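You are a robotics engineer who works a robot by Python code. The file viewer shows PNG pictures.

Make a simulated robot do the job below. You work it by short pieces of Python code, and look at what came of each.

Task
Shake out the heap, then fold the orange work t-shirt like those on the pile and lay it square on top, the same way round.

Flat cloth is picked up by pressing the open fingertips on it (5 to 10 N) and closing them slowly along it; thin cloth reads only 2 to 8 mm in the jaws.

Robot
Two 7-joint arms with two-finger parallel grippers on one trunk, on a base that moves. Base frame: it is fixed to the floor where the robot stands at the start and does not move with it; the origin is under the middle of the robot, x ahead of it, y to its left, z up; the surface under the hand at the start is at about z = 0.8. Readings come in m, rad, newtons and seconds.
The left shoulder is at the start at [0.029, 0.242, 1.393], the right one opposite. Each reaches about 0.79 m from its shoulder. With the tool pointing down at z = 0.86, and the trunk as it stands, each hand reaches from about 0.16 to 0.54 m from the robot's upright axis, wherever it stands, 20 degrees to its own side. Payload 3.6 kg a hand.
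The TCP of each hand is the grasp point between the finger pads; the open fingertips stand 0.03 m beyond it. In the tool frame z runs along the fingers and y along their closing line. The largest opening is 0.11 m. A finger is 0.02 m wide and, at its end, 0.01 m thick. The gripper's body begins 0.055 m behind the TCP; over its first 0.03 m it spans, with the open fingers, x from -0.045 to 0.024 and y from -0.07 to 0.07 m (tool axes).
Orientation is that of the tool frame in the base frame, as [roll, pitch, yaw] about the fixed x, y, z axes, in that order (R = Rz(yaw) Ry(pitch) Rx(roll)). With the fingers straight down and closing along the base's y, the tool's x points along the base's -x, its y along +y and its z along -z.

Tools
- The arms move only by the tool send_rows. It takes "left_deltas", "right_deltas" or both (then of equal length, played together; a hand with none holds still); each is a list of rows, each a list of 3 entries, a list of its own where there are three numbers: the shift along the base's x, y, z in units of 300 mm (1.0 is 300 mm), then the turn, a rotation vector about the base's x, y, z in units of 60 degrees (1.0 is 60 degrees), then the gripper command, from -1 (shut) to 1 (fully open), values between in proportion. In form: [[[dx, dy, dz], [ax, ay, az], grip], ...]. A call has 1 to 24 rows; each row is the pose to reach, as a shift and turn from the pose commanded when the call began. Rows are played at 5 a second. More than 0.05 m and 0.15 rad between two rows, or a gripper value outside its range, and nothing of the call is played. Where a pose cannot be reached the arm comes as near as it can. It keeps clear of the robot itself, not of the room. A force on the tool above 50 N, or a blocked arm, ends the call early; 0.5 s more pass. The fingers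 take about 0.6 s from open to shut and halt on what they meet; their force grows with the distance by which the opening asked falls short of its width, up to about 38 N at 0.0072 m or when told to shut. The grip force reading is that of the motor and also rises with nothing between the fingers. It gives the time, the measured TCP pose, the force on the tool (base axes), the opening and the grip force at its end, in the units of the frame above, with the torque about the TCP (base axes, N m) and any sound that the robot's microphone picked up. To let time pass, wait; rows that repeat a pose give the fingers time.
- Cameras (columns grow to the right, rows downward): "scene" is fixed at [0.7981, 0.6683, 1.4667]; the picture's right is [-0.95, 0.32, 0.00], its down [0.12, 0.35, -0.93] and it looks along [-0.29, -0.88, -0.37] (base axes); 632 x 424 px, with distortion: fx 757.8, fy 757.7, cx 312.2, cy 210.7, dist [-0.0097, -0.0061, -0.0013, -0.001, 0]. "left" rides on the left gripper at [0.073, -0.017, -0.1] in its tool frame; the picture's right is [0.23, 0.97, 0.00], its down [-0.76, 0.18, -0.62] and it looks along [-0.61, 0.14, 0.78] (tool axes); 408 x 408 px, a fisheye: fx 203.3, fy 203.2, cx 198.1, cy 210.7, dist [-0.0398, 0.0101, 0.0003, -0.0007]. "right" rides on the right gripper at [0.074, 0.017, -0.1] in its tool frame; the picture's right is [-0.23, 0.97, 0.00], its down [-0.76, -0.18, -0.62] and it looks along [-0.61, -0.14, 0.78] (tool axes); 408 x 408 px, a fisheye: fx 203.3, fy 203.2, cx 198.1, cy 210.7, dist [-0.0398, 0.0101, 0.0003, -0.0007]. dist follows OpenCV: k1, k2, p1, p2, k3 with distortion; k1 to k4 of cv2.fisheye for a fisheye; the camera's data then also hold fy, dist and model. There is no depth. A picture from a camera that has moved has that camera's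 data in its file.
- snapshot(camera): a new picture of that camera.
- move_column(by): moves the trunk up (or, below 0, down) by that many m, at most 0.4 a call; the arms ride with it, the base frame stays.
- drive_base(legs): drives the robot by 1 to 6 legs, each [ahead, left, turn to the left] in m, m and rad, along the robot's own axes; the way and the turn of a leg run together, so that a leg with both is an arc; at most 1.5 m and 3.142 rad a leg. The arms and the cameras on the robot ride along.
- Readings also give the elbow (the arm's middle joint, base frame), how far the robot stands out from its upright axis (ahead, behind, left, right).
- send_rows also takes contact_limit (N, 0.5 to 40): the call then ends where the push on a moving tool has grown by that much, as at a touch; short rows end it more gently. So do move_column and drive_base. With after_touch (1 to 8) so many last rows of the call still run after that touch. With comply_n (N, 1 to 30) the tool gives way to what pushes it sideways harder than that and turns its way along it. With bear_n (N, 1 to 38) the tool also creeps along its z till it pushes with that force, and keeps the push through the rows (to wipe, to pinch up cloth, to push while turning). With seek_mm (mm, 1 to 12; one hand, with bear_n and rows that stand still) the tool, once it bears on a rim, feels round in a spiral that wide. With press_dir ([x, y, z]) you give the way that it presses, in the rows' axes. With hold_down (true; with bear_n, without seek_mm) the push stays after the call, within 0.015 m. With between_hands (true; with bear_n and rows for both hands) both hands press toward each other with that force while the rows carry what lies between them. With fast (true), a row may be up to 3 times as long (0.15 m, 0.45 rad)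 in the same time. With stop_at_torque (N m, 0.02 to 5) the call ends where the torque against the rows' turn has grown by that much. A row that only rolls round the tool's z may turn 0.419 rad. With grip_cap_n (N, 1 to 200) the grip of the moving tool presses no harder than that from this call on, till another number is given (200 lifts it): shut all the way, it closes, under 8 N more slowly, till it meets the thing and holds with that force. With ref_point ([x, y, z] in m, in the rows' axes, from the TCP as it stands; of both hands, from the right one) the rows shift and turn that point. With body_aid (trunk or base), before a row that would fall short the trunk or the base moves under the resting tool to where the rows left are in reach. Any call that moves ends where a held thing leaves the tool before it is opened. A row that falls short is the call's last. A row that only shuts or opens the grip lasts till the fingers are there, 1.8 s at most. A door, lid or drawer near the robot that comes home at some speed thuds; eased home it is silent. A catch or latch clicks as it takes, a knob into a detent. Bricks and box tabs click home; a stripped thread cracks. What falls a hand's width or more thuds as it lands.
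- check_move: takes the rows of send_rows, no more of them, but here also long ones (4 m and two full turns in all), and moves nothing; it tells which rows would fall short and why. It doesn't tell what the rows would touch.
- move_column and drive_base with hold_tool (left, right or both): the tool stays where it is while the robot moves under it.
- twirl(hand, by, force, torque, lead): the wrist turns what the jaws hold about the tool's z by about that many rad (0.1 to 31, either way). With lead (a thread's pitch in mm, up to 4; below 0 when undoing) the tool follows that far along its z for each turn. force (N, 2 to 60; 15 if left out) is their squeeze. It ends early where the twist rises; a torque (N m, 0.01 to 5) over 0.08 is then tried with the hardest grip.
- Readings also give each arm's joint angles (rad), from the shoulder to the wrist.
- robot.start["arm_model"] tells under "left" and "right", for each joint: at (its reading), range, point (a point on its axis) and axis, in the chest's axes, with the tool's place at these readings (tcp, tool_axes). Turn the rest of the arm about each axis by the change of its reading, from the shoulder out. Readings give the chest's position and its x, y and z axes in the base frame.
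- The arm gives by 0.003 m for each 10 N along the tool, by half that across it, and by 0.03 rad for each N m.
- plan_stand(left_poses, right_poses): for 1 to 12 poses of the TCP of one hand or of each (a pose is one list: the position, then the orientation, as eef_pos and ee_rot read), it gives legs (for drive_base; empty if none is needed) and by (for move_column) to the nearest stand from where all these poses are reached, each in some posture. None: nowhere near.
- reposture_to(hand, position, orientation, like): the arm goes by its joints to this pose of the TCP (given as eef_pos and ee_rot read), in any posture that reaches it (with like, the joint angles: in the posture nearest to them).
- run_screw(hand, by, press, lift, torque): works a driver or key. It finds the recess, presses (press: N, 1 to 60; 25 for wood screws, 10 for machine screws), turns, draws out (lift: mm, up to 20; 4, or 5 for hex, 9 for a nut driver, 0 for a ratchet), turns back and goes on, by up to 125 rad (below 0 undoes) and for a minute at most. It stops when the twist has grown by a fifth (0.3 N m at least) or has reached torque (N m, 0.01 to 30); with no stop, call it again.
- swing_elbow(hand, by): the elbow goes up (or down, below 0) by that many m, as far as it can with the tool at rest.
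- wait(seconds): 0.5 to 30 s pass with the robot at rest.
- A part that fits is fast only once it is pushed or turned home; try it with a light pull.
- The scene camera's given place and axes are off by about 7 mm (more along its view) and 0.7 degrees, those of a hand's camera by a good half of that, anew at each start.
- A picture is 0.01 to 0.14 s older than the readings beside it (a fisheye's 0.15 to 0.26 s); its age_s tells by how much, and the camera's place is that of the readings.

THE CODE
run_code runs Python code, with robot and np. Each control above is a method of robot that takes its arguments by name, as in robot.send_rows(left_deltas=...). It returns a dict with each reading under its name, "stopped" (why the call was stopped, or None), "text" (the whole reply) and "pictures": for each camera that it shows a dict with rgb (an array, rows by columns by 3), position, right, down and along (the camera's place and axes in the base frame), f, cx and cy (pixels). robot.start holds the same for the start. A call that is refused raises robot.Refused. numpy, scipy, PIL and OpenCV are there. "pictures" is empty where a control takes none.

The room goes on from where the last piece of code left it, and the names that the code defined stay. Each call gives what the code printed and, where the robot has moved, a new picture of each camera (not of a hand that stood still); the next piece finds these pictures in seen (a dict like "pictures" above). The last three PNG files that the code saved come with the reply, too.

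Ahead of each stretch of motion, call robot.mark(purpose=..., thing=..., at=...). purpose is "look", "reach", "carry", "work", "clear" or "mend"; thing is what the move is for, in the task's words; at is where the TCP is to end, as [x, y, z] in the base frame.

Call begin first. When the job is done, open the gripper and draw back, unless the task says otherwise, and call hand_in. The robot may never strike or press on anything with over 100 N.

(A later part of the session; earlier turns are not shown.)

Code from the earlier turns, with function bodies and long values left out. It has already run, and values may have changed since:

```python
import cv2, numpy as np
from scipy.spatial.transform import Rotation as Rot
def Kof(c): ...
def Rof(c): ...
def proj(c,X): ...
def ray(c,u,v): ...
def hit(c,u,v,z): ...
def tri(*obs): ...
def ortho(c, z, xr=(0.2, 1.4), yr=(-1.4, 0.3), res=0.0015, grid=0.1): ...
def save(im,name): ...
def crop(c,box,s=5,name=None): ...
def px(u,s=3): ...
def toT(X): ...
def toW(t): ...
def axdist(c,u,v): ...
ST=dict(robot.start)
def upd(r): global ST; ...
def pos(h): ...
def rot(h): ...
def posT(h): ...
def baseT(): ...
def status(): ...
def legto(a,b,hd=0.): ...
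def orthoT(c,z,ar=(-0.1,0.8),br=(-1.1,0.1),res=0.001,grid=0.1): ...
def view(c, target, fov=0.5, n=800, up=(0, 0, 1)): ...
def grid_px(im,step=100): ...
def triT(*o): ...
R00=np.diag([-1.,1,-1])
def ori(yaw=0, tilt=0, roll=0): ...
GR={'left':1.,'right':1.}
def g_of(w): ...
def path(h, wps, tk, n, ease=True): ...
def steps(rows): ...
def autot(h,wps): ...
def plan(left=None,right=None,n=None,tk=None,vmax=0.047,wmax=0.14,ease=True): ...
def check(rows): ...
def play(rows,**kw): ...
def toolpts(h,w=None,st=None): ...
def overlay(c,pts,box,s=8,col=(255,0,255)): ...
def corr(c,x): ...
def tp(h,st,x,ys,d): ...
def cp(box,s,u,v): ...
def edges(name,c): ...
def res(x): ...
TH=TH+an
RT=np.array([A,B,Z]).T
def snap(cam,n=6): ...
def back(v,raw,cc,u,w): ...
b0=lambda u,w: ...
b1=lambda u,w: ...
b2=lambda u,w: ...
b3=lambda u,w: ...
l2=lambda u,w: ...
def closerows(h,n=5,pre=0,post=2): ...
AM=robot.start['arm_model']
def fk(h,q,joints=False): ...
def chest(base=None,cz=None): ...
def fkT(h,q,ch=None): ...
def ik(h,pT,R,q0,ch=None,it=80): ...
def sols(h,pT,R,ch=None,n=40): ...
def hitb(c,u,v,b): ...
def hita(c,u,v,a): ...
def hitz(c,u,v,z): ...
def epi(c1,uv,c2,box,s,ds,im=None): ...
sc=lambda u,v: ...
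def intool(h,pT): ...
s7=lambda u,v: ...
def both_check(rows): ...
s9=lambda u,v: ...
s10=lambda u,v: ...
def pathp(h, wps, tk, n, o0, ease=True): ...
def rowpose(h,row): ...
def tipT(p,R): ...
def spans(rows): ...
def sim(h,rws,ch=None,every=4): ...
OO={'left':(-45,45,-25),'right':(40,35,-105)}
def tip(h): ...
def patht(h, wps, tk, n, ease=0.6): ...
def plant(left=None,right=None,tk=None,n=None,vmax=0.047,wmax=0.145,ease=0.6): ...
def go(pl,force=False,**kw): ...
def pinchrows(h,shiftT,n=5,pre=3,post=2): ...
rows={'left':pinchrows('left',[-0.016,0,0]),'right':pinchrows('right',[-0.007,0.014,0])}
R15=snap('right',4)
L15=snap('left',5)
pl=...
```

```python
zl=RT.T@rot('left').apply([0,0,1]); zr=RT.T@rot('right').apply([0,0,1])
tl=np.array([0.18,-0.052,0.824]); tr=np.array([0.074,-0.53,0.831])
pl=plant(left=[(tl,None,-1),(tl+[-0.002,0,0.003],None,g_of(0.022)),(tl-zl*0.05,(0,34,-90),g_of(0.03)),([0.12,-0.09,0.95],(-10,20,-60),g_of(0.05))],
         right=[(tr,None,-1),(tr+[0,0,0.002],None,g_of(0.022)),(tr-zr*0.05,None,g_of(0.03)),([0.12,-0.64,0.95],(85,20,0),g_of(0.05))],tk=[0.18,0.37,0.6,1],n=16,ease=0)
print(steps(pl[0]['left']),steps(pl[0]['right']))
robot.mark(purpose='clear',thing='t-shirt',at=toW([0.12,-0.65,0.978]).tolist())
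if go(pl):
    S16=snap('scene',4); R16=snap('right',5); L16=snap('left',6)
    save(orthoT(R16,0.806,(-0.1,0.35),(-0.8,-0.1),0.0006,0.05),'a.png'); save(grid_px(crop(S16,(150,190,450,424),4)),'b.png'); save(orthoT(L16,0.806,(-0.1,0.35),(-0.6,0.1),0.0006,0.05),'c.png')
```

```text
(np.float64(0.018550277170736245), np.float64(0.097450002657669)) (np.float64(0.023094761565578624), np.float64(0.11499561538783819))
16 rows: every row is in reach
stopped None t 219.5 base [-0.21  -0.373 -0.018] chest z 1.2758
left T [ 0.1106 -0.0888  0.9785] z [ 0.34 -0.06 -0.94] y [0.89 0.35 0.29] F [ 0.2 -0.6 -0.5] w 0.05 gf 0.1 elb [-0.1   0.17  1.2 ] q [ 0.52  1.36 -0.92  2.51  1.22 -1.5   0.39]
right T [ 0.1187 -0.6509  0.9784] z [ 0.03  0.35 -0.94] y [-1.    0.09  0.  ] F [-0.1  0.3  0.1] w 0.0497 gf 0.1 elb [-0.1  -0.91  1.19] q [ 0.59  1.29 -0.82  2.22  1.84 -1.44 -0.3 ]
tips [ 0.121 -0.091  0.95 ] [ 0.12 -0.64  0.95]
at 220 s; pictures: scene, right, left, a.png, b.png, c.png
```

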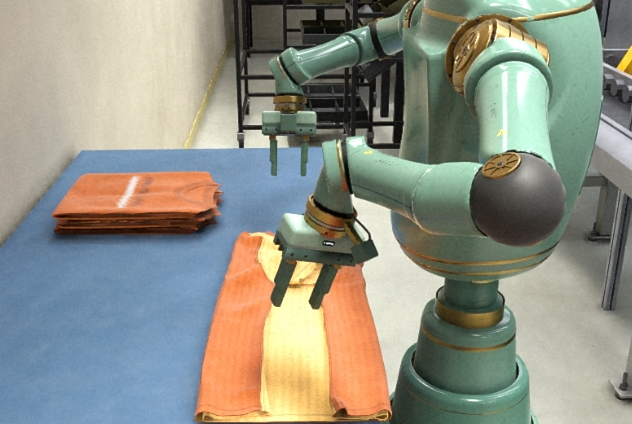

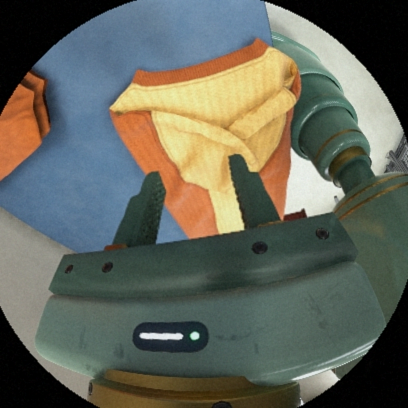

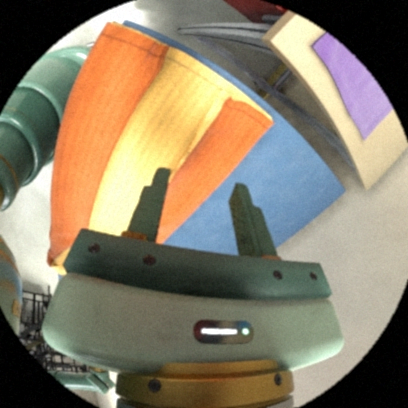

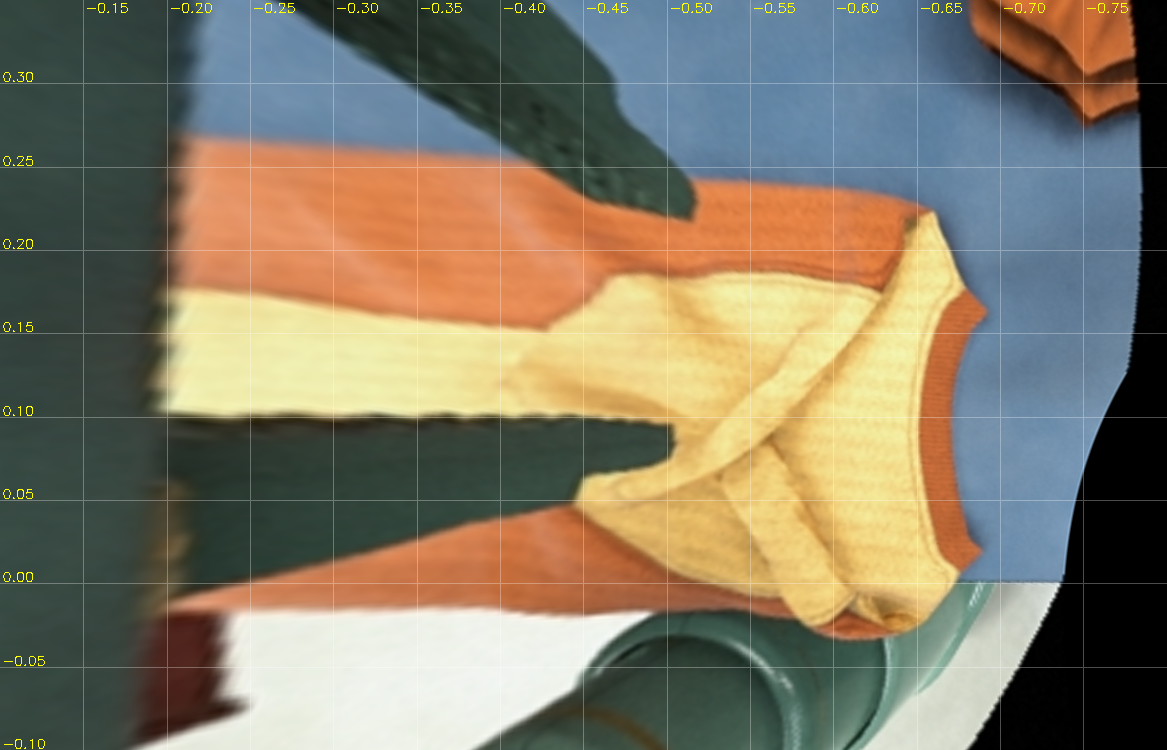

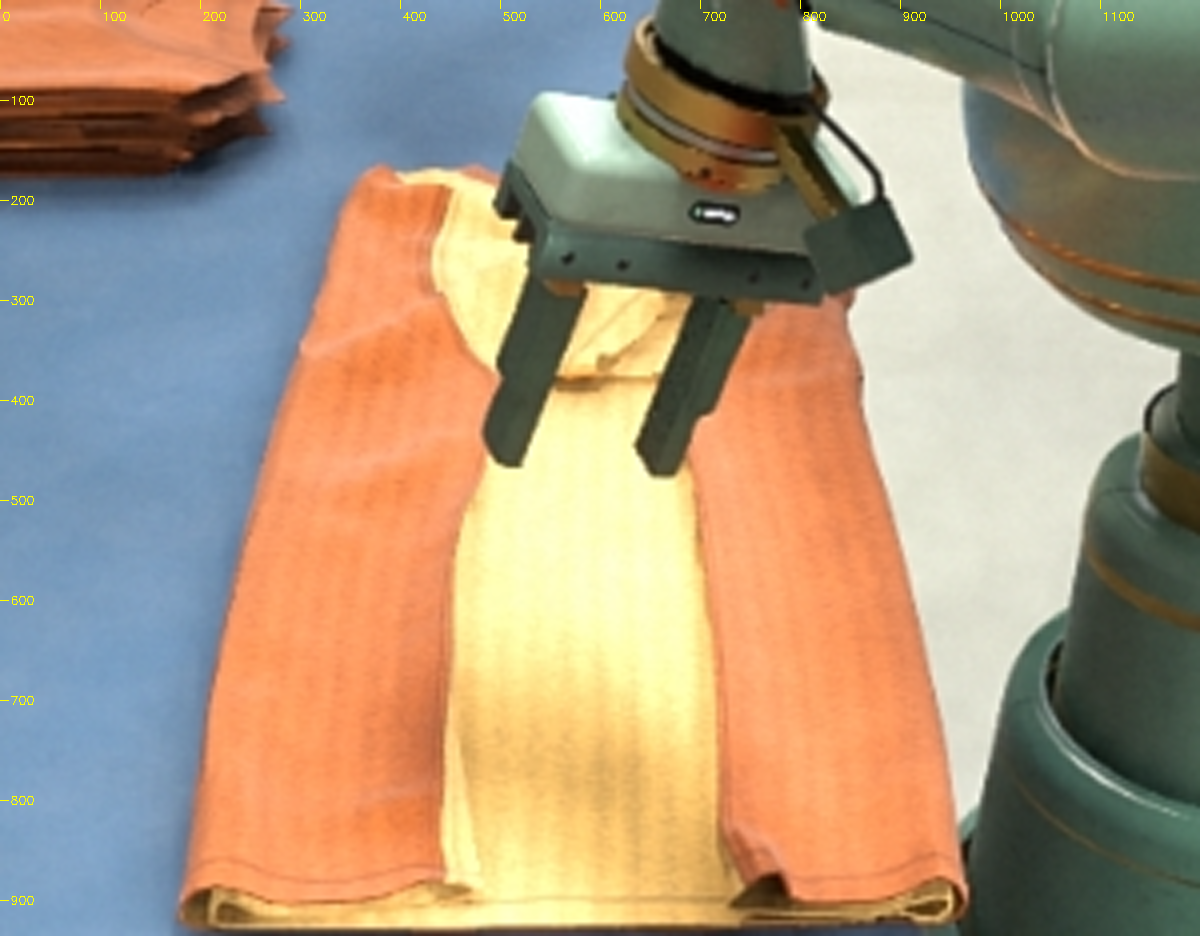

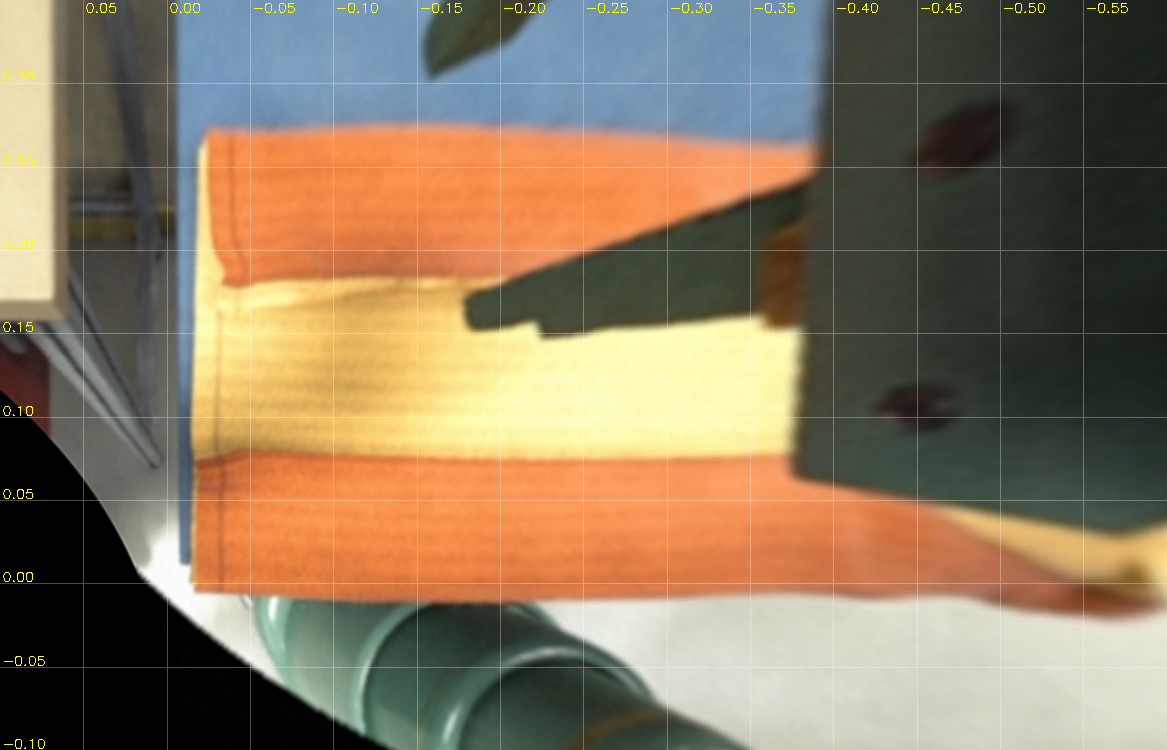

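```python
def pose(p,o):
    R=ori(*o); return list(toW(p)-R.apply([0,0,0.03]))+list(R.as_euler('xyz'))
def segd(p0,p1,q0,q1):
    s=np.linspace(0,1,12)[:,None]; P_=p0+s*(p1-p0); Q=q0+s*(q1-q0)
    return np.linalg.norm(P_[:,None]-Q[None],axis=2).min()
def chain(h,q,ch):
    p,M,J=fkT(h,q,ch); return [J[1],J[3],J[5],p-M[:,2]*0.06,p-M[:,2]*0.1+M[:,0]*0.08]
def armgap(ql,qr,ch):
    a=chain('left',ql,ch); b=chain('right',qr,ch)
    return min(segd(a[i],a[i+1],b[j],b[j+1]) for i in range(4) for j in range(4))
def trunkgap(h,q,ch):
    c=chain(h,q,ch); cT=toT(ch[0]); Rb=RT.T@ch[1]; m=9
    for i,(p0,p1) in enumerate([(c[0]+(c[1]-c[0])*0.55,c[1]),(c[1],c[2]),(c[2],c[3]),(c[3],c[4])]):
        for s in np.linspace(0,1,6):
            x=Rb.T@(p0+s*(p1-p0)-cT)
            if x[2]>-0.40: r=np.hypot(x[0]/0.155,x[1]/0.175); m=min(m,(r-1)*0.16)
            else: m=min(m,np.hypot(x[0],x[1])-0.11)
    return m
Q0={'left':[0.8,0.8,-1.2,1.5,1.3,-1.4,1.0],'right':[0.8,0.8,-1.2,1.5,1.3,-1.4,1.0]}
def evalstand(base,cz,seq,verbose=False):
    ch=chest(base=np.array([base[0],base[1],np.radians(base[2])]),cz=cz); q=dict(Q0); out=[]
    for L_,R_ in seq:
        es=[]
        for h,(p,o) in(('left',L_),('right',R_)):
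            R=ori(*o); q[h],e=ik(h,np.array(p)-RT.T@R.apply([0,0,0.03]),R,q[h],ch,it=40); es.append(e)
        out.append([max(es),armgap(q['left'],q['right'],ch),min(trunkgap('left',q['left'],ch),trunkgap('right',q['right'],ch)),min(q['left'][3],q['right'][3])])
        if verbose: print(np.round(out[-1],3),q['left'].round(2),q['right'].round(2))
    return np.array(out)
far=[([0.232,-0.03,0.80],(0,15,0)),([0.222,-0.33,1.08],(0,25,0)),([0.20,-0.64,0.83],(0,15,0))]
near=[([0.025,-0.03,0.80],(0,15,0)),([0.015,-0.33,1.08],(0,20,0)),([-0.005,-0.64,0.83],(0,15,0))]
for name,seq in(('Lfar',list(zip(far,near))),('Rfar',list(zip(near,far)))):
    for base in[(-0.34,-0.33,0),(-0.34,-0.22,0),(-0.32,-0.25,20),(-0.3,-0.3,30),(-0.34,-0.45,-15),(-0.34,-0.6,0),(-0.3,-0.65,20)]:
        print(name,base,evalstand(base,1.2,seq).round(2).tolist())
```

```text
Lfar (-0.34, -0.33, 0) [[0.2, 0.18, 0.05, 0.9], [0.0, 0.11, 0.08, 1.32], [0.19, 0.2, 0.07, 0.63]]
Lfar (-0.34, -0.22, 0) [[0.01, 0.12, 0.05, 1.09], [0.0, 0.11, 0.09, 0.86], [0.3, 0.29, 0.06, 0.64]]
Lfar (-0.32, -0.25, 20) [[0.0, 0.07, 0.08, 0.71], [0.08, 0.11, 0.07, 0.88], [0.45, 0.37, 0.06, 0.83]]
Lfar (-0.3, -0.3, 30) [[0.0, 0.06, 0.07, 0.19], [0.1, 0.11, 0.04, 0.97], [0.48, 0.37, 0.06, 0.93]]
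Lfar (-0.34, -0.45, -15) [[0.45, 0.36, 0.03, 1.02], [0.04, 0.12, 0.07, 1.66], [0.0, 0.12, 0.08, 0.53]]
Lfar (-0.34, -0.6, 0) [[0.51, 0.32, 0.06, 0.36], [0.09, 0.1, 0.07, 1.22], [0.0, 0.12, 0.07, 0.97]]
Lfar (-0.3, -0.65, 20) [[0.36, 0.23, 0.07, 0.36], [0.05, 0.08, 0.07, 1.09], [0.0, 0.12, 0.03, 0.85]]
Rfar (-0.34, -0.33, 0) [[0.18, 0.19, 0.07, 0.56], [0.0, 0.11, 0.08, 1.32], [0.22, 0.17, 0.06, 0.99]]
Rfar (-0.34, -0.22, 0) [[0.09, 0.11, 0.07, 0.55], [0.0, 0.11, 0.1, 1.56], [0.33, 0.25, 0.05, 0.99]]
Rfar (-0.32, -0.25, 20) [[0.01, 0.14, 0.07, 0.1], [0.18, 0.07, 0.06, 0.06], [0.4, 0.29, 0.02, 0.06]]
Rfar (-0.3, -0.3, 30) [[0.0, 0.12, 0.09, 0.37], [0.0, 0.11, 0.03, 1.75], [0.33, 0.26, -0.07, 1.42]]
Rfar (-0.34, -0.45, -15) [[0.45, 0.38, 0.06, 0.71], [0.11, 0.13, 0.07, 0.8], [0.0, 0.12, 0.08, 1.08]]
Rfar (-0.34, -0.6, 0) [[0.45, 0.42, 0.07, 0.61], [0.13, 0.16, 0.07, 0.71], [0.0, 0.12, 0.07, 1.24]]
Rfar (-0.3, -0.65, 20) [[0.32, 0.33, 0.07, 0.51], [0.04, 0.12, 0.07, 0.56], [0.0, 0.12, 0.03, 1.73]]
at 220 s; pictures: none, as the robot has not moved
```

```python
import inspect
status()
c=snap('scene',4)
save(c['rgb'],'scene.png')
```

```text
stopped None t 219.5 base [-0.21  -0.373 -0.018] chest z 1.2758
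left T [ 0.1106 -0.0888  0.9785] z [ 0.34 -0.06 -0.94] y [0.89 0.35 0.29] F [ 0.2 -0.6 -0.5] w 0.05 gf 0.1 elb [-0.1   0.17  1.2 ] q [ 0.52  1.36 -0.92  2.51  1.22 -1.5   0.39]
right T [ 0.1187 -0.6509  0.9784] z [ 0.03  0.35 -0.94] y [-1.    0.09  0.  ] F [-0.1  0.3  0.1] w 0.0497 gf 0.1 elb [-0.1  -0.91  1.19] q [ 0.59  1.29 -0.82  2.22  1.84 -1.44 -0.3 ]
at 220 s; pictures: scene.png
```

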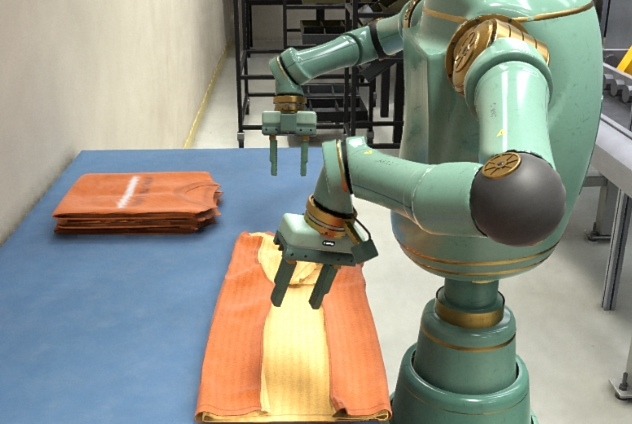

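```python
cs=snap('scene',8); cl=snap('left',6); cr=snap('right',6)
crop(cs,(40,150,240,250),5,'pile.png')
save(orthoT(cr,0.803,(-0.12,0.36),(-0.82,-0.34),0.0006,0.05),'r.png')
save(orthoT(cl,0.803,(-0.12,0.36),(-0.40,0.08),0.0006,0.05),'l.png')
```

```text
at 220 s; pictures: pile.png, r.png, l.png
```

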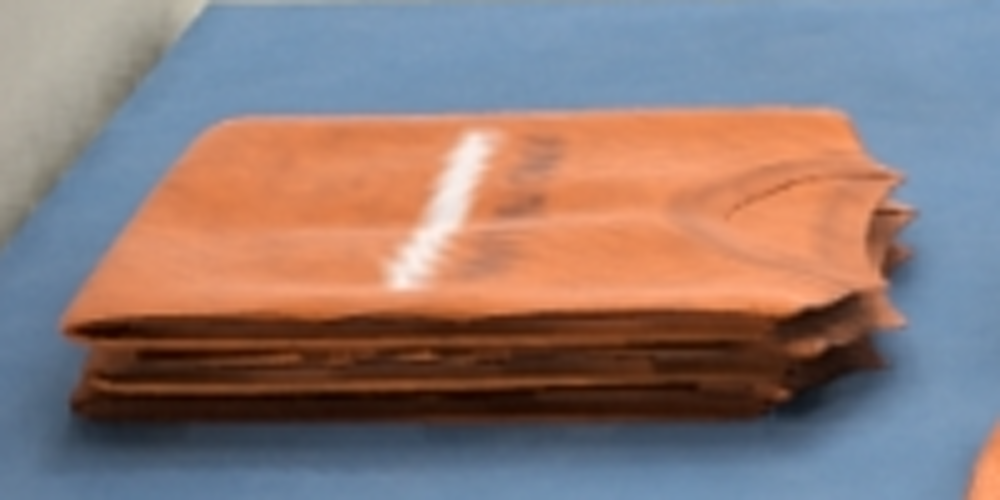

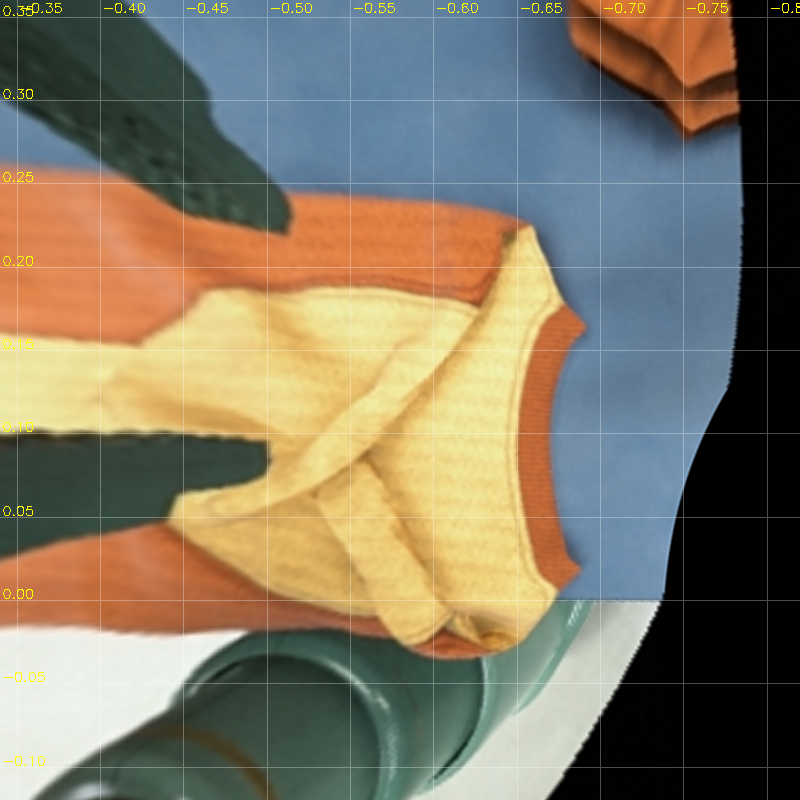

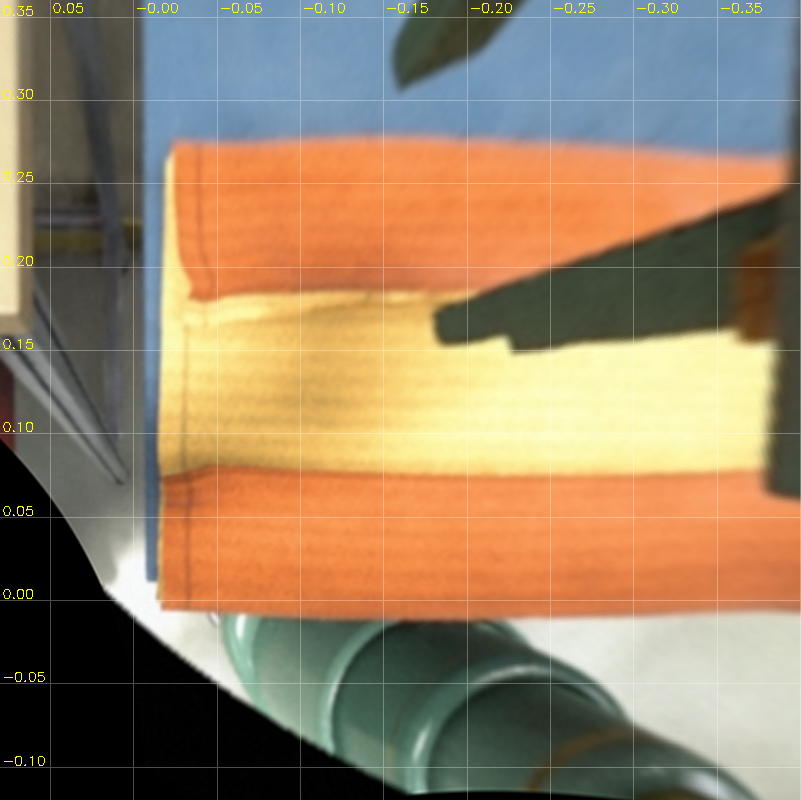

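```python
print('start base',toT([0,0,0]),TH)
print({k:v for k,v in ST.items() if 'stand' in k or 'out' in k or 'column' in k})
print(Q0)
for h in('left','right'): print(h,np.array(AM[h]['range']).round(2).tolist())
try: print(seq)
except Exception as e: print(e)
print(robot.start['text'][:1500])
```

```text
start base [-0.45894043  0.01046924  0.        ] -0.26452981270563364
{'stands out': [0.39, 0.3, 0.61, 0.61], "left joints allow a turn about the tool's z of": [3.316, -2.618], "right joints allow a turn about the tool's z of": [3.316, -2.793], 'right hand out of reach, approached as far as the arm can': 'row 1'}
{'left': [0.8, 0.8, -1.2, 1.5, 1.3, -1.4, 1.0], 'right': [0.8, 0.8, -1.2, 1.5, 1.3, -1.4, 1.0]}
left [[-1.15, 2.97], [-0.4, 2.57], [-2.57, 2.57], [0.03, 2.51], [-2.86, 2.86], [-2.86, 2.86], [-3.0, 3.0]]
right [[-1.15, 2.97], [-0.4, 2.57], [-2.57, 2.57], [0.03, 2.51], [-2.86, 2.86], [-2.86, 2.86], [-3.0, 3.0]]
[(([0.025, -0.03, 0.8], (0, 15, 0)), ([0.232, -0.03, 0.8], (0, 15, 0))), (([0.015, -0.33, 1.08], (0, 20, 0)), ([0.222, -0.33, 1.08], (0, 25, 0))), (([-0.005, -0.64, 0.83], (0, 15, 0)), ([0.2, -0.64, 0.83], (0, 15, 0)))]
clock: 0.0
left_eef_pos: [0.3462, -0.0573, 1.1442]
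left_ee_rot: [3.141, 0.007, -3.142]
left_force: [0.0, 0.0, 0.0]
left_wrist_torque: [0.0, 0.0, 0.0]
left_gripper_width: 0.1102
left_finger_force: 0.2
left_joint angles: [1.358, 0.063, -1.517, 1.71, 2.0, -2.012, 2.302]
left_elbow: [0.334, 0.232, 1.3209]
right_eef_pos: [0.395, -0.4092, 1.1387]
right_ee_rot: [3.135, 0.0, -3.135]
right_force: [0.0, 0.0, 0.0]
right_wrist_torque: [0.0, 0.0, 0.0]
right_gripper_width: 0.1102
right_finger_force: 0.1
right_joint angles: [0.927, -0.309, 0.976, 1.854, 0.955, 2.751, 0.73]
right_elbow: [0.2781, -0.1701, 1.2172]
trunk travel left (down, up): [-0.507, 0.256]
robot x, y, heading: [0.0018, 0.0012, -0.004]
stands out: [0.45, 0.29, 0.3, 0.48]
chest position: [0.0097, -0.0004, 1.3937]
chest axes: [[0.9997, 0.0, -0.026], [0.0, 1.0, 0.0001], [0.026, -0.0001, 0.9997]]
at 220 s; pictures: none, as the robot has not moved
```

```python
save(cv2.resize(cl['rgb'],None,fx=2.2,fy=2.2,interpolation=cv2.INTER_CUBIC),'l.png')
P=robot.start['pictures']
save(cv2.resize(P['left']['rgb'],None,fx=2.2,fy=2.2,interpolation=cv2.INTER_CUBIC),'l0.png')
save(cv2.resize(P['right']['rgb'],None,fx=2.2,fy=2.2,interpolation=cv2.INTER_CUBIC),'r0.png')
```

```text
at 220 s; pictures: l.png, l0.png, r0.png
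```

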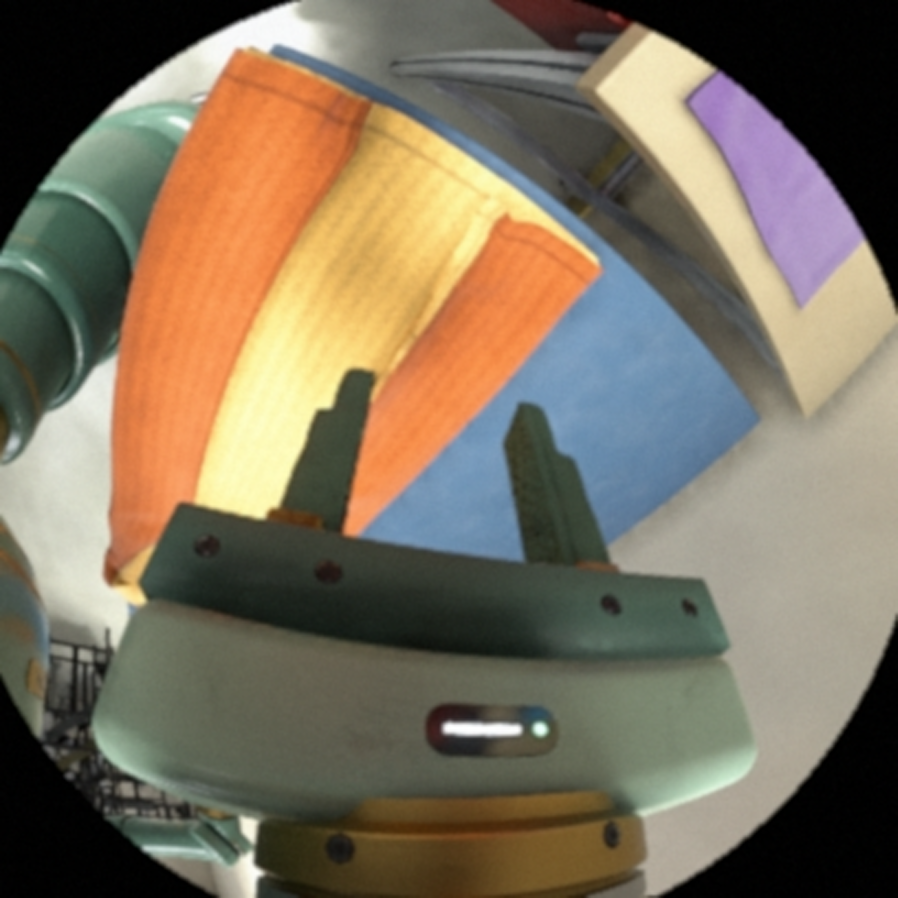

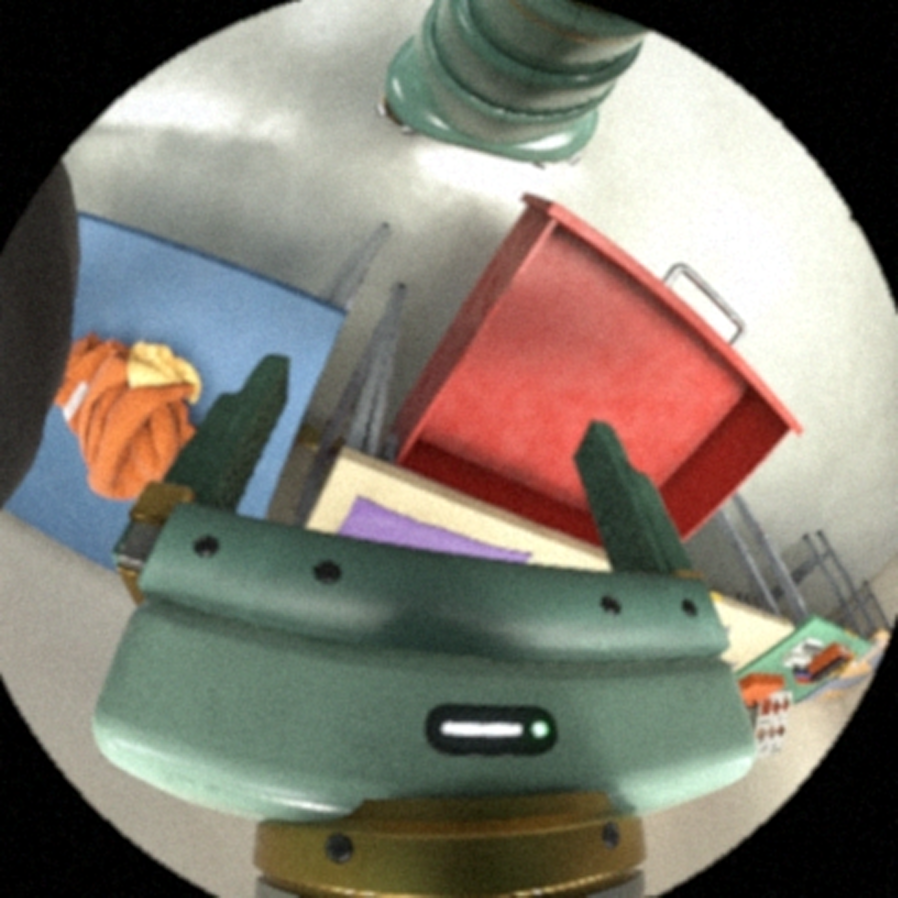

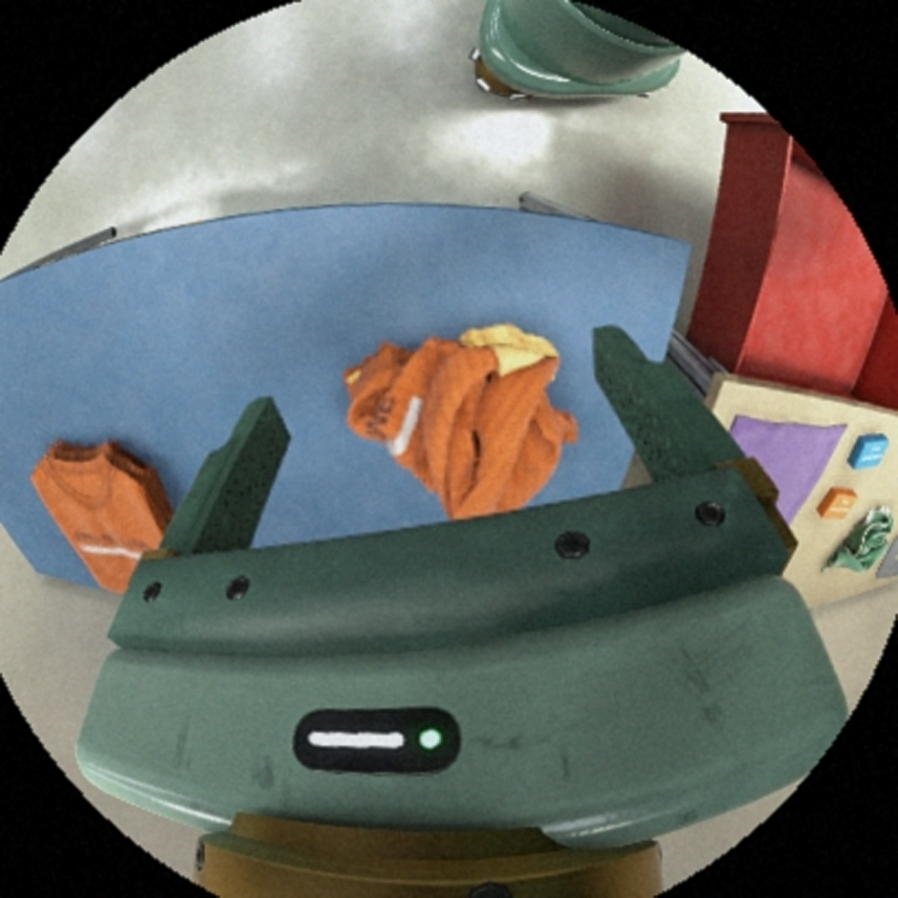

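```python
ori_old=ori
def ori(psi=0,fwd=0,lean=0):
    # heading psi; fingers tilted forward (about the closing line) by fwd; whole hand leaned about the heading axis so the fingers point left by lean
    return Rot.from_matrix(RT@Rot.from_euler('ZXY',[psi,lean,-fwd],degrees=True).as_matrix()@R00)
def unori(R):
    e=Rot.from_matrix(RT.T@R.as_matrix()@R00.T).as_euler('ZXY',degrees=True); return (e[0],-e[2],e[1])
for h in('left','right'):
    OO[h]=unori(ori_old(*OO[h])); print(h,np.round(OO[h],1),np.round(unori(rot(h)),1))
QN={h:np.array(ST[h+'_joint angles']) for h in('left','right')}
def ev(base,cz,L_,R_,q0=None):
    ch=chest(base=np.array([base[0],base[1],np.radians(base[2])]),cz=cz); q=dict(q0 or Q0); es=[]
    for h,(p,o) in(('left',L_),('right',R_)):
        R=ori(*o); q[h],e=ik(h,np.array(p)-RT.T@R.apply([0,0,0.03]),R,q[h],ch,it=40); es.append(e)
    return dict(e=max(es),gap=armgap(q['left'],q['right'],ch),tg=min(trunkgap('left',q['left'],ch),trunkgap('right',q['right'],ch)),el=(q['left'][3],q['right'][3]),q=q,ch=ch)
import itertools,time
t0=time.time(); out=[]
for a,b,hd,cz,fl,fr in itertools.product([-0.26,-0.31,-0.36],[-0.15,-0.2],[-10,0,10],[1.15,1.22,1.276],[15,28],[0,15]):
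    r=ev((a,b,hd),cz,([0.232,-0.03,0.8],(0,fl,-5)),([0.025,-0.03,0.8],(0,fr,-5)))
    if r['e']<1e-3: out.append((a,b,hd,cz,fl,fr,round(r['gap'],3),round(r['tg'],3),np.round(r['el'],2).tolist()))
print(time.time()-t0,len(out))
for o in sorted(out,key=lambda o:-min(o[8]))[:40]: print(o)
```

```text
left [-68.4  10.3  17.2] [-68.7  10.3  17.1]
right [85. 20.  0.] [85.1 20.4  0.1]
2.3455300331115723 124
(-0.26, -0.15, 10, 1.15, 28, 15, np.float64(0.099), np.float64(0.057), [1.67, 1.76])
(-0.26, -0.15, 10, 1.15, 28, 0, np.float64(0.076), np.float64(0.085), [1.67, 1.65])
(-0.26, -0.15, 0, 1.15, 15, 15, np.float64(0.12), np.float64(0.053), [1.69, 1.64])
(-0.26, -0.15, 0, 1.15, 28, 15, np.float64(0.099), np.float64(0.053), [1.85, 1.64])
(-0.26, -0.2, 10, 1.15, 28, 15, np.float64(0.099), np.float64(0.072), [1.72, 1.54])
(-0.26, -0.15, -10, 1.15, 15, 15, np.float64(0.121), np.float64(0.049), [1.88, 1.53])
(-0.26, -0.15, -10, 1.15, 28, 15, np.float64(0.099), np.float64(0.049), [2.02, 1.53])
(-0.26, -0.2, 10, 1.15, 15, 15, np.float64(0.12), np.float64(0.072), [1.53, 1.54])
(-0.26, -0.15, 10, 1.22, 28, 0, np.float64(0.076), np.float64(0.086), [1.52, 1.52])
(-0.26, -0.15, 10, 1.22, 28, 15, np.float64(0.099), np.float64(0.059), [1.52, 1.63])
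(-0.31, -0.15, 0, 1.15, 28, 15, np.float64(0.099), np.float64(0.076), [1.64, 1.52])
(-0.26, -0.15, 0, 1.15, 15, 0, np.float64(0.096), np.float64(0.081), [1.69, 1.51])
(-0.26, -0.15, 0, 1.15, 28, 0, np.float64(0.076), np.float64(0.081), [1.85, 1.51])
(-0.26, -0.15, 0, 1.22, 15, 15, np.float64(0.121), np.float64(0.055), [1.55, 1.51])
(-0.26, -0.15, 0, 1.22, 28, 15, np.float64(0.099), np.float64(0.055), [1.71, 1.51])
(-0.26, -0.15, 10, 1.15, 15, 0, np.float64(0.096), np.float64(0.085), [1.48, 1.65])
(-0.26, -0.15, 10, 1.15, 15, 15, np.float64(0.121), np.float64(0.057), [1.48, 1.76])
(-0.31, -0.15, 0, 1.15, 15, 15, np.float64(0.121), np.float64(0.076), [1.45, 1.52])
(-0.31, -0.2, 10, 1.15, 28, 15, np.float64(0.099), np.float64(0.079), [1.48, 1.44])
(-0.26, -0.2, 10, 1.15, 15, 0, np.float64(0.096), np.float64(0.083), [1.53, 1.43])
(-0.26, -0.2, 10, 1.15, 28, 0, np.float64(0.076), np.float64(0.083), [1.72, 1.43])
(-0.31, -0.15, 10, 1.15, 28, 0, np.float64(0.073), np.float64(0.109), [1.43, 1.52])
(-0.31, -0.15, 10, 1.15, 28, 15, np.float64(0.099), np.float64(0.101), [1.43, 1.66])
(-0.26, -0.15, -10, 1.22, 15, 15, np.float64(0.121), np.float64(0.04), [1.74, 1.4])
(-0.26, -0.15, -10, 1.22, 28, 15, np.float64(0.099), np.float64(0.04), [1.87, 1.4])
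(-0.26, -0.2, 10, 1.22, 28, 15, np.float64(0.099), np.float64(0.059), [1.57, 1.4])
(-0.26, -0.2, 10, 1.22, 15, 15, np.float64(0.121), np.float64(0.059), [1.39, 1.4])
(-0.31, -0.15, -10, 1.15, 15, 15, np.float64(0.121), np.float64(0.051), [1.66, 1.38])
(-0.31, -0.15, -10, 1.15, 28, 15, np.float64(0.099), np.float64(0.051), [1.83, 1.38])
(-0.31, -0.15, 0, 1.22, 28, 15, np.float64(0.099), np.float64(0.065), [1.49, 1.38])
(-0.26, -0.15, 0, 1.22, 15, 0, np.float64(0.096), np.float64(0.068), [1.55, 1.37])
(-0.26, -0.15, 0, 1.22, 28, 0, np.float64(0.076), np.float64(0.068), [1.71, 1.37])
(-0.26, -0.15, -10, 1.15, 15, 0, np.float64(0.096), np.float64(0.055), [1.88, 1.36])
(-0.26, -0.15, -10, 1.15, 28, 0, np.float64(0.076), np.float64(0.055), [2.02, 1.36])
(-0.26, -0.15, 10, 1.276, 28, 0, np.float64(0.072), np.float64(0.081), [1.36, 1.37])
(-0.26, -0.15, 10, 1.276, 28, 15, np.float64(0.099), np.float64(0.06), [1.36, 1.48])
(-0.36, -0.15, 0, 1.15, 28, 15, np.float64(0.099), np.float64(0.078), [1.39, 1.36])
(-0.26, -0.15, 0, 1.276, 15, 15, np.float64(0.121), np.float64(0.052), [1.4, 1.35])
(-0.26, -0.15, 0, 1.276, 28, 15, np.float64(0.099), np.float64(0.052), [1.55, 1.35])
(-0.26, -0.15, 10, 1.22, 15, 0, np.float64(0.096), np.float64(0.086), [1.34, 1.52])
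at 220 s; pictures: none, as the robot has not moved
```

```python
def asif(base,p,o):
    # pose (tip,o) seen from the planned base -> same pose relative to the present base
    b0=baseT(); d=b0[2]-np.radians(base[2]); R2=Rot.from_euler('z',d).as_matrix()
    q=R2@(np.array(p,float)-[base[0],base[1],0])+[b0[0],b0[1],0]
    return q,(o[0]+np.degrees(d),o[1],o[2])
def chk(seq,verbose=True):
    rows={'left':[],'right':[]}
    for base,L_,R_ in seq:
        for h,(p,o) in(('left',L_),('right',R_)):
            q,o2=asif(base,p,o); R=ori(*o2)
            rows[h].append([((toW(q)-R.apply([0,0,0.03])-pos(h))/0.3).tolist(),((R*rot(h).inv()).as_rotvec()/np.radians(60)).tolist(),-0.3])
    r=robot.check_move(left_deltas=rows['left'],right_deltas=rows['right']); print(r['text'])
    q=dict(QN)
    for base,L_,R_ in seq:
        e=ev(base,ST['chest position'][2],L_,R_,q); q=e['q']
        if verbose: print(round(e['e'],3),'gap',round(e['gap'],3),'tg',round(e['tg'],3),q['left'].round(2),q['right'].round(2))
S1=(-0.28,-0.17,3); S2=(-0.28,-0.56,-5)
fl,fr=15,12
seq=[(S1,([0.225,-0.03,0.87],(0,fl,-5)),([0.035,-0.03,0.87],(0,fr,-5))),
     (S1,([0.225,-0.03,0.80],(0,fl,-5)),([0.035,-0.03,0.80],(0,fr,-5))),
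     (S1,([0.218,-0.17,0.98],(0,fl,-5)),([0.028,-0.17,0.98],(0,fr,-5))),
     (S2,([0.203,-0.50,0.98],(0,fl,5)),([0.013,-0.50,0.98],(0,fr,5))),
     (S2,([0.198,-0.63,0.83],(0,fl,12)),([0.008,-0.63,0.83],(0,fr,12))),
     (S2,([0.198,-0.63,0.805],(0,fl,20)),([0.008,-0.63,0.805],(0,fr,20)))]
chk(seq)
```

```text
right hand would fall short: row 4, 5 (row 4: the arm would meet the robot's body; short by 0.09 m and 0.209 rad; another posture of the arm reaches the last pose; with body_aid the robot looks for a place from which the rows are in reach)
0.0 gap 0.099 tg 0.055 [ 0.76  0.36 -0.93  1.48  1.2  -1.75  1.31] [ 0.71 -0.25 -1.34  1.39  1.25 -2.31  2.27]
0.0 gap 0.099 tg 0.05 [ 0.7   0.3  -0.96  1.29  1.04 -1.51  1.15] [ 0.68 -0.25 -1.43  1.2   1.04 -1.97  2.08]
0.0 gap 0.099 tg 0.046 [ 0.94  0.01 -0.93  1.44  1.35 -2.18  1.71] [ 1.03  0.19 -1.37  2.1   2.11 -2.77  2.95]
0.0 gap 0.099 tg 0.035 [ 0.89  0.28 -0.92  1.73  1.63 -2.55  2.06] [ 0.76 -0.08 -1.22  1.97  1.85 -2.83  2.72]
0.0 gap 0.099 tg 0.049 [ 0.85 -0.21 -1.15  0.9   0.94 -1.89  1.66] [ 0.28  0.42 -1.01  2.07  0.97 -1.86  1.65]
0.002 gap 0.098 tg 0.056 [ 1.   -0.37 -1.57  0.51  1.19 -1.67  1.63] [ 0.23  0.5  -0.99  2.01  0.91 -1.53  1.46]
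at 220 s; pictures: scene
```

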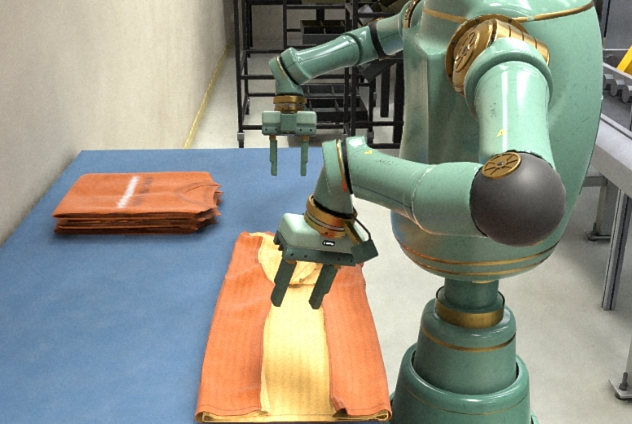

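```python
def flip(o): return (o[0]-180,-o[1],-o[2])
def mk(S1,S2,fl,fr,fp,h=0.98):
    F=flip if fp else (lambda o:o)
    return [(S1,([0.225,-0.03,0.87],F((0,fl,-5))),([0.035,-0.03,0.87],(0,fr,-5))),
     (S1,([0.225,-0.03,0.80],F((0,fl,-5))),([0.035,-0.03,0.80],(0,fr,-5))),
     (S1,([0.218,-0.17,h],F((0,fl,-5))),([0.028,-0.17,h],(0,fr,-5))),
     (S2,([0.203,-0.50,h],F((0,fl,-5))),([0.013,-0.50,h],(0,fr,-5))),
     (S2,([0.198,-0.63,0.83],F((0,fl,12))),([0.008,-0.63,0.83],(0,fr,12))),
     (S2,([0.198,-0.63,0.805],F((0,fl,20))),([0.008,-0.63,0.805],(0,fr,20)))]
for S1,S2,fl,fr,fp in [((-0.31,-0.16,0),(-0.31,-0.55,-10),15,8,1),((-0.31,-0.16,0),(-0.31,-0.60,-5),15,8,1),((-0.29,-0.16,0),(-0.29,-0.58,-10),10,0,1),((-0.33,-0.16,0),(-0.31,-0.58,-10),20,8,1)]:
    print(S1,S2,fl,fr,fp); chk(mk(S1,S2,fl,fr,fp))
```

```text
(-0.31, -0.16, 0) (-0.31, -0.55, -10) 15 8 1
every row is in reach
0.0 gap 0.114 tg 0.059 [ 0.95  0.43 -1.18  1.39  1.3  -1.55 -1.8 ] [ 0.82 -0.27 -1.34  1.26  1.32 -2.17  2.11]
0.0 gap 0.106 tg 0.05 [ 0.87  0.36 -1.2   1.19  1.16 -1.34 -1.95] [ 0.75 -0.3  -1.41  1.05  1.11 -1.87  1.91]
0.0 gap 0.135 tg 0.084 [ 1.14  0.1  -1.16  1.33  1.46 -1.92 -1.46] [ 1.01  0.17 -1.28  1.96  2.07 -2.7   2.69]
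0.0 gap 0.146 tg 0.073 [ 1.04  0.54 -1.09  1.75  1.57 -1.99 -1.28] [ 0.96 -0.19 -1.3   1.68  1.97 -2.75  2.59]
0.0 gap 0.142 tg 0.089 [ 1.   -0.14 -1.35  0.81  1.15 -1.75 -1.46] [ 0.35  0.28 -0.92  1.89  1.11 -1.95  1.48]
0.005 gap 0.133 tg 0.058 [ 1.05 -0.37 -1.57  0.35  1.23 -1.58 -1.61] [ 0.29  0.34 -0.87  1.83  1.09 -1.67  1.27]
(-0.31, -0.16, 0) (-0.31, -0.6, -5) 15 8 1
every row is in reach
0.0 gap 0.114 tg 0.059 [ 0.95  0.43 -1.18  1.39  1.3  -1.55 -1.8 ] [ 0.82 -0.27 -1.34  1.26  1.32 -2.17  2.11]
0.0 gap 0.106 tg 0.05 [ 0.87  0.36 -1.2   1.19  1.16 -1.34 -1.95] [ 0.75 -0.3  -1.41  1.05  1.11 -1.87  1.91]
0.0 gap 0.135 tg 0.084 [ 1.14  0.1  -1.16  1.33  1.46 -1.92 -1.46] [ 1.01  0.17 -1.28  1.96  2.07 -2.7   2.69]
0.0 gap 0.136 tg 0.069 [ 1.03  0.55 -1.07  1.73  1.57 -1.96 -1.42] [ 0.96 -0.27 -1.29  1.56  1.92 -2.73  2.62]
0.0 gap 0.138 tg 0.074 [ 0.98 -0.08 -1.35  0.93  1.14 -1.78 -1.49] [ 0.4   0.26 -1.02  1.88  1.08 -1.92  1.65]
0.0 gap 0.132 tg 0.069 [ 0.99 -0.28 -1.41  0.55  1.07 -1.68 -1.6 ] [ 0.34  0.33 -0.99  1.84  1.02 -1.62  1.45]
(-0.29, -0.16, 0) (-0.29, -0.58, -10) 10 0 1
every row is in reach
0.0 gap 0.105 tg 0.064 [ 0.95  0.44 -1.17  1.4   1.4  -1.65 -1.78] [ 0.88 -0.27 -1.39  1.22  1.53 -2.15  2.13]
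0.0 gap 0.099 tg 0.05 [ 0.86  0.36 -1.18  1.21  1.26 -1.45 -1.94] [ 0.78 -0.31 -1.41  1.01  1.29 -1.89  1.9 ]
0.0 gap 0.128 tg 0.082 [ 1.14  0.11 -1.15  1.34  1.58 -1.99 -1.41] [ 1.09  0.19 -1.33  1.92  2.14 -2.51  2.61]
0.0 gap 0.136 tg 0.075 [ 1.02  0.63 -1.07  1.81  1.7  -2.03 -1.28] [ 1.06 -0.27 -1.36  1.53  2.03 -2.55  2.51]
0.0 gap 0.135 tg 0.078 [ 0.97 -0.02 -1.32  1.    1.27 -1.89 -1.37] [ 0.42  0.22 -0.99  1.82  1.29 -2.05  1.61]
0.0 gap 0.129 tg 0.08 [ 0.98 -0.2  -1.38  0.66  1.2  -1.83 -1.47] [ 0.34  0.27 -0.93  1.77  1.23 -1.8   1.36]
(-0.33, -0.16, 0) (-0.31, -0.58, -10) 20 8 1
every row is in reach
0.0 gap 0.099 tg 0.059 [ 0.96  0.43 -1.21  1.36  1.2  -1.45 -1.82] [ 0.85 -0.29 -1.32  1.18  1.3  -2.12  2.03]
0.0 gap 0.093 tg 0.049 [ 0.88  0.35 -1.23  1.16  1.07 -1.24 -1.95] [ 0.78 -0.32 -1.39  0.96  1.1  -1.81  1.83]
0.0 gap 0.119 tg 0.105 [ 1.14  0.1  -1.17  1.31  1.34 -1.83 -1.5 ] [ 1.01  0.16 -1.24  1.89  2.03 -2.68  2.6 ]
0.0 gap 0.13 tg 0.067 [ 0.99  0.64 -1.09  1.87  1.47 -1.93 -1.29] [ 0.96 -0.28 -1.31  1.57  1.9  -2.7   2.54]
0.0 gap 0.131 tg 0.08 [ 0.95  0.01 -1.37  1.07  1.08 -1.81 -1.35] [ 0.42  0.25 -1.03  1.85  1.11 -1.91  1.57]
0.0 gap 0.127 tg 0.085 [ 0.95 -0.15 -1.43  0.78  1.03 -1.77 -1.42] [ 0.36  0.31 -0.99  1.8   1.06 -1.63  1.36]
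at 220 s; pictures: scene
```

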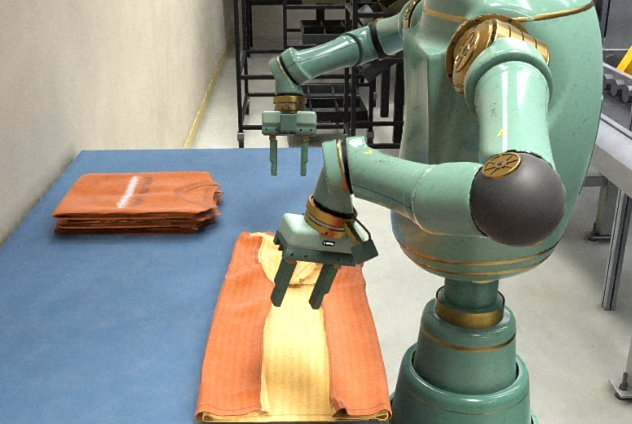

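```python
for cz in(1.276,1.2,1.15):
  for a,b,hd in[(-0.30,-0.16,0),(-0.30,-0.19,0),(-0.30,-0.16,-6),(-0.28,-0.19,0)]:
    S1=(a,b,hd); S2=(a-0.02,b-0.34,hd); q=dict(Q0); q['left']=[0.95,0.43,-1.18,1.39,1.3,-1.55,-1.8]; o=[]
    for base,L_,R_ in mk(S1,S2,12,4,1):
        e=ev(base,cz,L_,R_,q); q=e['q']; o.append([e['e'],e['gap'],e['tg'],min(q['left'][1],q['right'][1]),min(e['el'])])
    o=np.array(o); print(cz,S1,'e',o[:,0].round(3),'gap',o[:,1].min().round(3),'tg',o[:,2].round(3),'q2',o[:,3].round(2),'el',o[:,4].round(2))
```

```text
1.276 (-0.3, -0.16, 0) e [0.    0.    0.    0.    0.063 0.093] gap 0.104 tg [0.066 0.053 0.083 0.088 0.063 0.06 ] q2 [-0.26 -0.3   0.1   0.12 -0.37 -0.37] el [1.24 1.03 1.33 1.33 0.54 0.53]
1.276 (-0.3, -0.19, 0) e [0.    0.025 0.    0.    0.039 0.07 ] gap 0.106 tg [0.051 0.042 0.084 0.091 0.062 0.06 ] q2 [-0.37 -0.37  0.08  0.05 -0.37 -0.37] el [1.08 0.89 1.41 1.4  0.51 0.51]
1.276 (-0.3, -0.16, -6) e [0.    0.019 0.    0.    0.034 0.062] gap 0.119 tg [0.049 0.049 0.083 0.088 0.063 0.061] q2 [-0.37 -0.37  0.11  0.08 -0.37 -0.37] el [1.13 0.95 1.47 1.47 0.47 0.47]
1.276 (-0.28, -0.19, 0) e [0.    0.005 0.    0.    0.031 0.063] gap 0.111 tg [0.05  0.046 0.064 0.07  0.062 0.059] q2 [-0.36 -0.37  0.11  0.08 -0.37 -0.37] el [1.15 0.97 1.51 1.51 0.56 0.55]
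1.2 (-0.3, -0.16, 0) e [0.    0.    0.    0.    0.047 0.08 ] gap 0.11 tg [0.079 0.068 0.081 0.086 0.069 0.067] q2 [-0.25 -0.26  0.11  0.13 -0.37 -0.37] el [1.38 1.25 1.37 1.37 0.62 0.6 ]
1.2 (-0.3, -0.19, 0) e [0.    0.    0.    0.    0.026 0.057] gap 0.105 tg [0.063 0.052 0.083 0.089 0.069 0.067] q2 [-0.35 -0.37  0.09  0.06 -0.37 -0.37] el [1.23 1.09 1.44 1.44 0.6  0.59]
1.2 (-0.3, -0.16, -6) e [0.    0.    0.    0.    0.014 0.045] gap 0.119 tg [0.062 0.051 0.081 0.086 0.068 0.064] q2 [-0.36 -0.37  0.08  0.05 -0.37 -0.37] el [1.28 1.14 1.5  1.51 0.56 0.56]
1.2 (-0.28, -0.19, 0) e [0.    0.    0.    0.    0.009 0.041] gap 0.111 tg [0.063 0.052 0.062 0.068 0.067 0.066] q2 [-0.35 -0.36  0.09  0.06 -0.37 -0.37] el [1.3  1.17 1.54 1.54 0.68 0.64]
1.15 (-0.3, -0.16, 0) e [0.    0.    0.    0.    0.04  0.072] gap 0.115 tg [0.086 0.077 0.08  0.085 0.072 0.07 ] q2 [-0.25 -0.25  0.11  0.13 -0.37 -0.37] el [1.43 1.35 1.36 1.36 0.66 0.65]
1.15 (-0.3, -0.19, 0) e [0.    0.    0.    0.    0.015 0.049] gap 0.11 tg [0.07  0.061 0.081 0.088 0.072 0.07 ] q2 [-0.35 -0.35  0.09  0.06 -0.37 -0.37] el [1.28 1.2  1.43 1.43 0.66 0.63]
1.15 (-0.3, -0.16, -6) e [0.    0.    0.    0.    0.006 0.038] gap 0.123 tg [0.069 0.06  0.079 0.084 0.071 0.068] q2 [-0.36 -0.36  0.08  0.05 -0.37 -0.37] el [1.33 1.25 1.49 1.5  0.59 0.6 ]
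1.15 (-0.28, -0.19, 0) e [0.    0.    0.    0.    0.003 0.04 ] gap 0.116 tg [0.071 0.061 0.061 0.067 0.071 0.066] q2 [-0.35 -0.35  0.08  0.05 -0.37 -0.37] el [1.35 1.27 1.53 1.53 0.73 0.73]
at 220 s; pictures: none, as the robot has not moved
```

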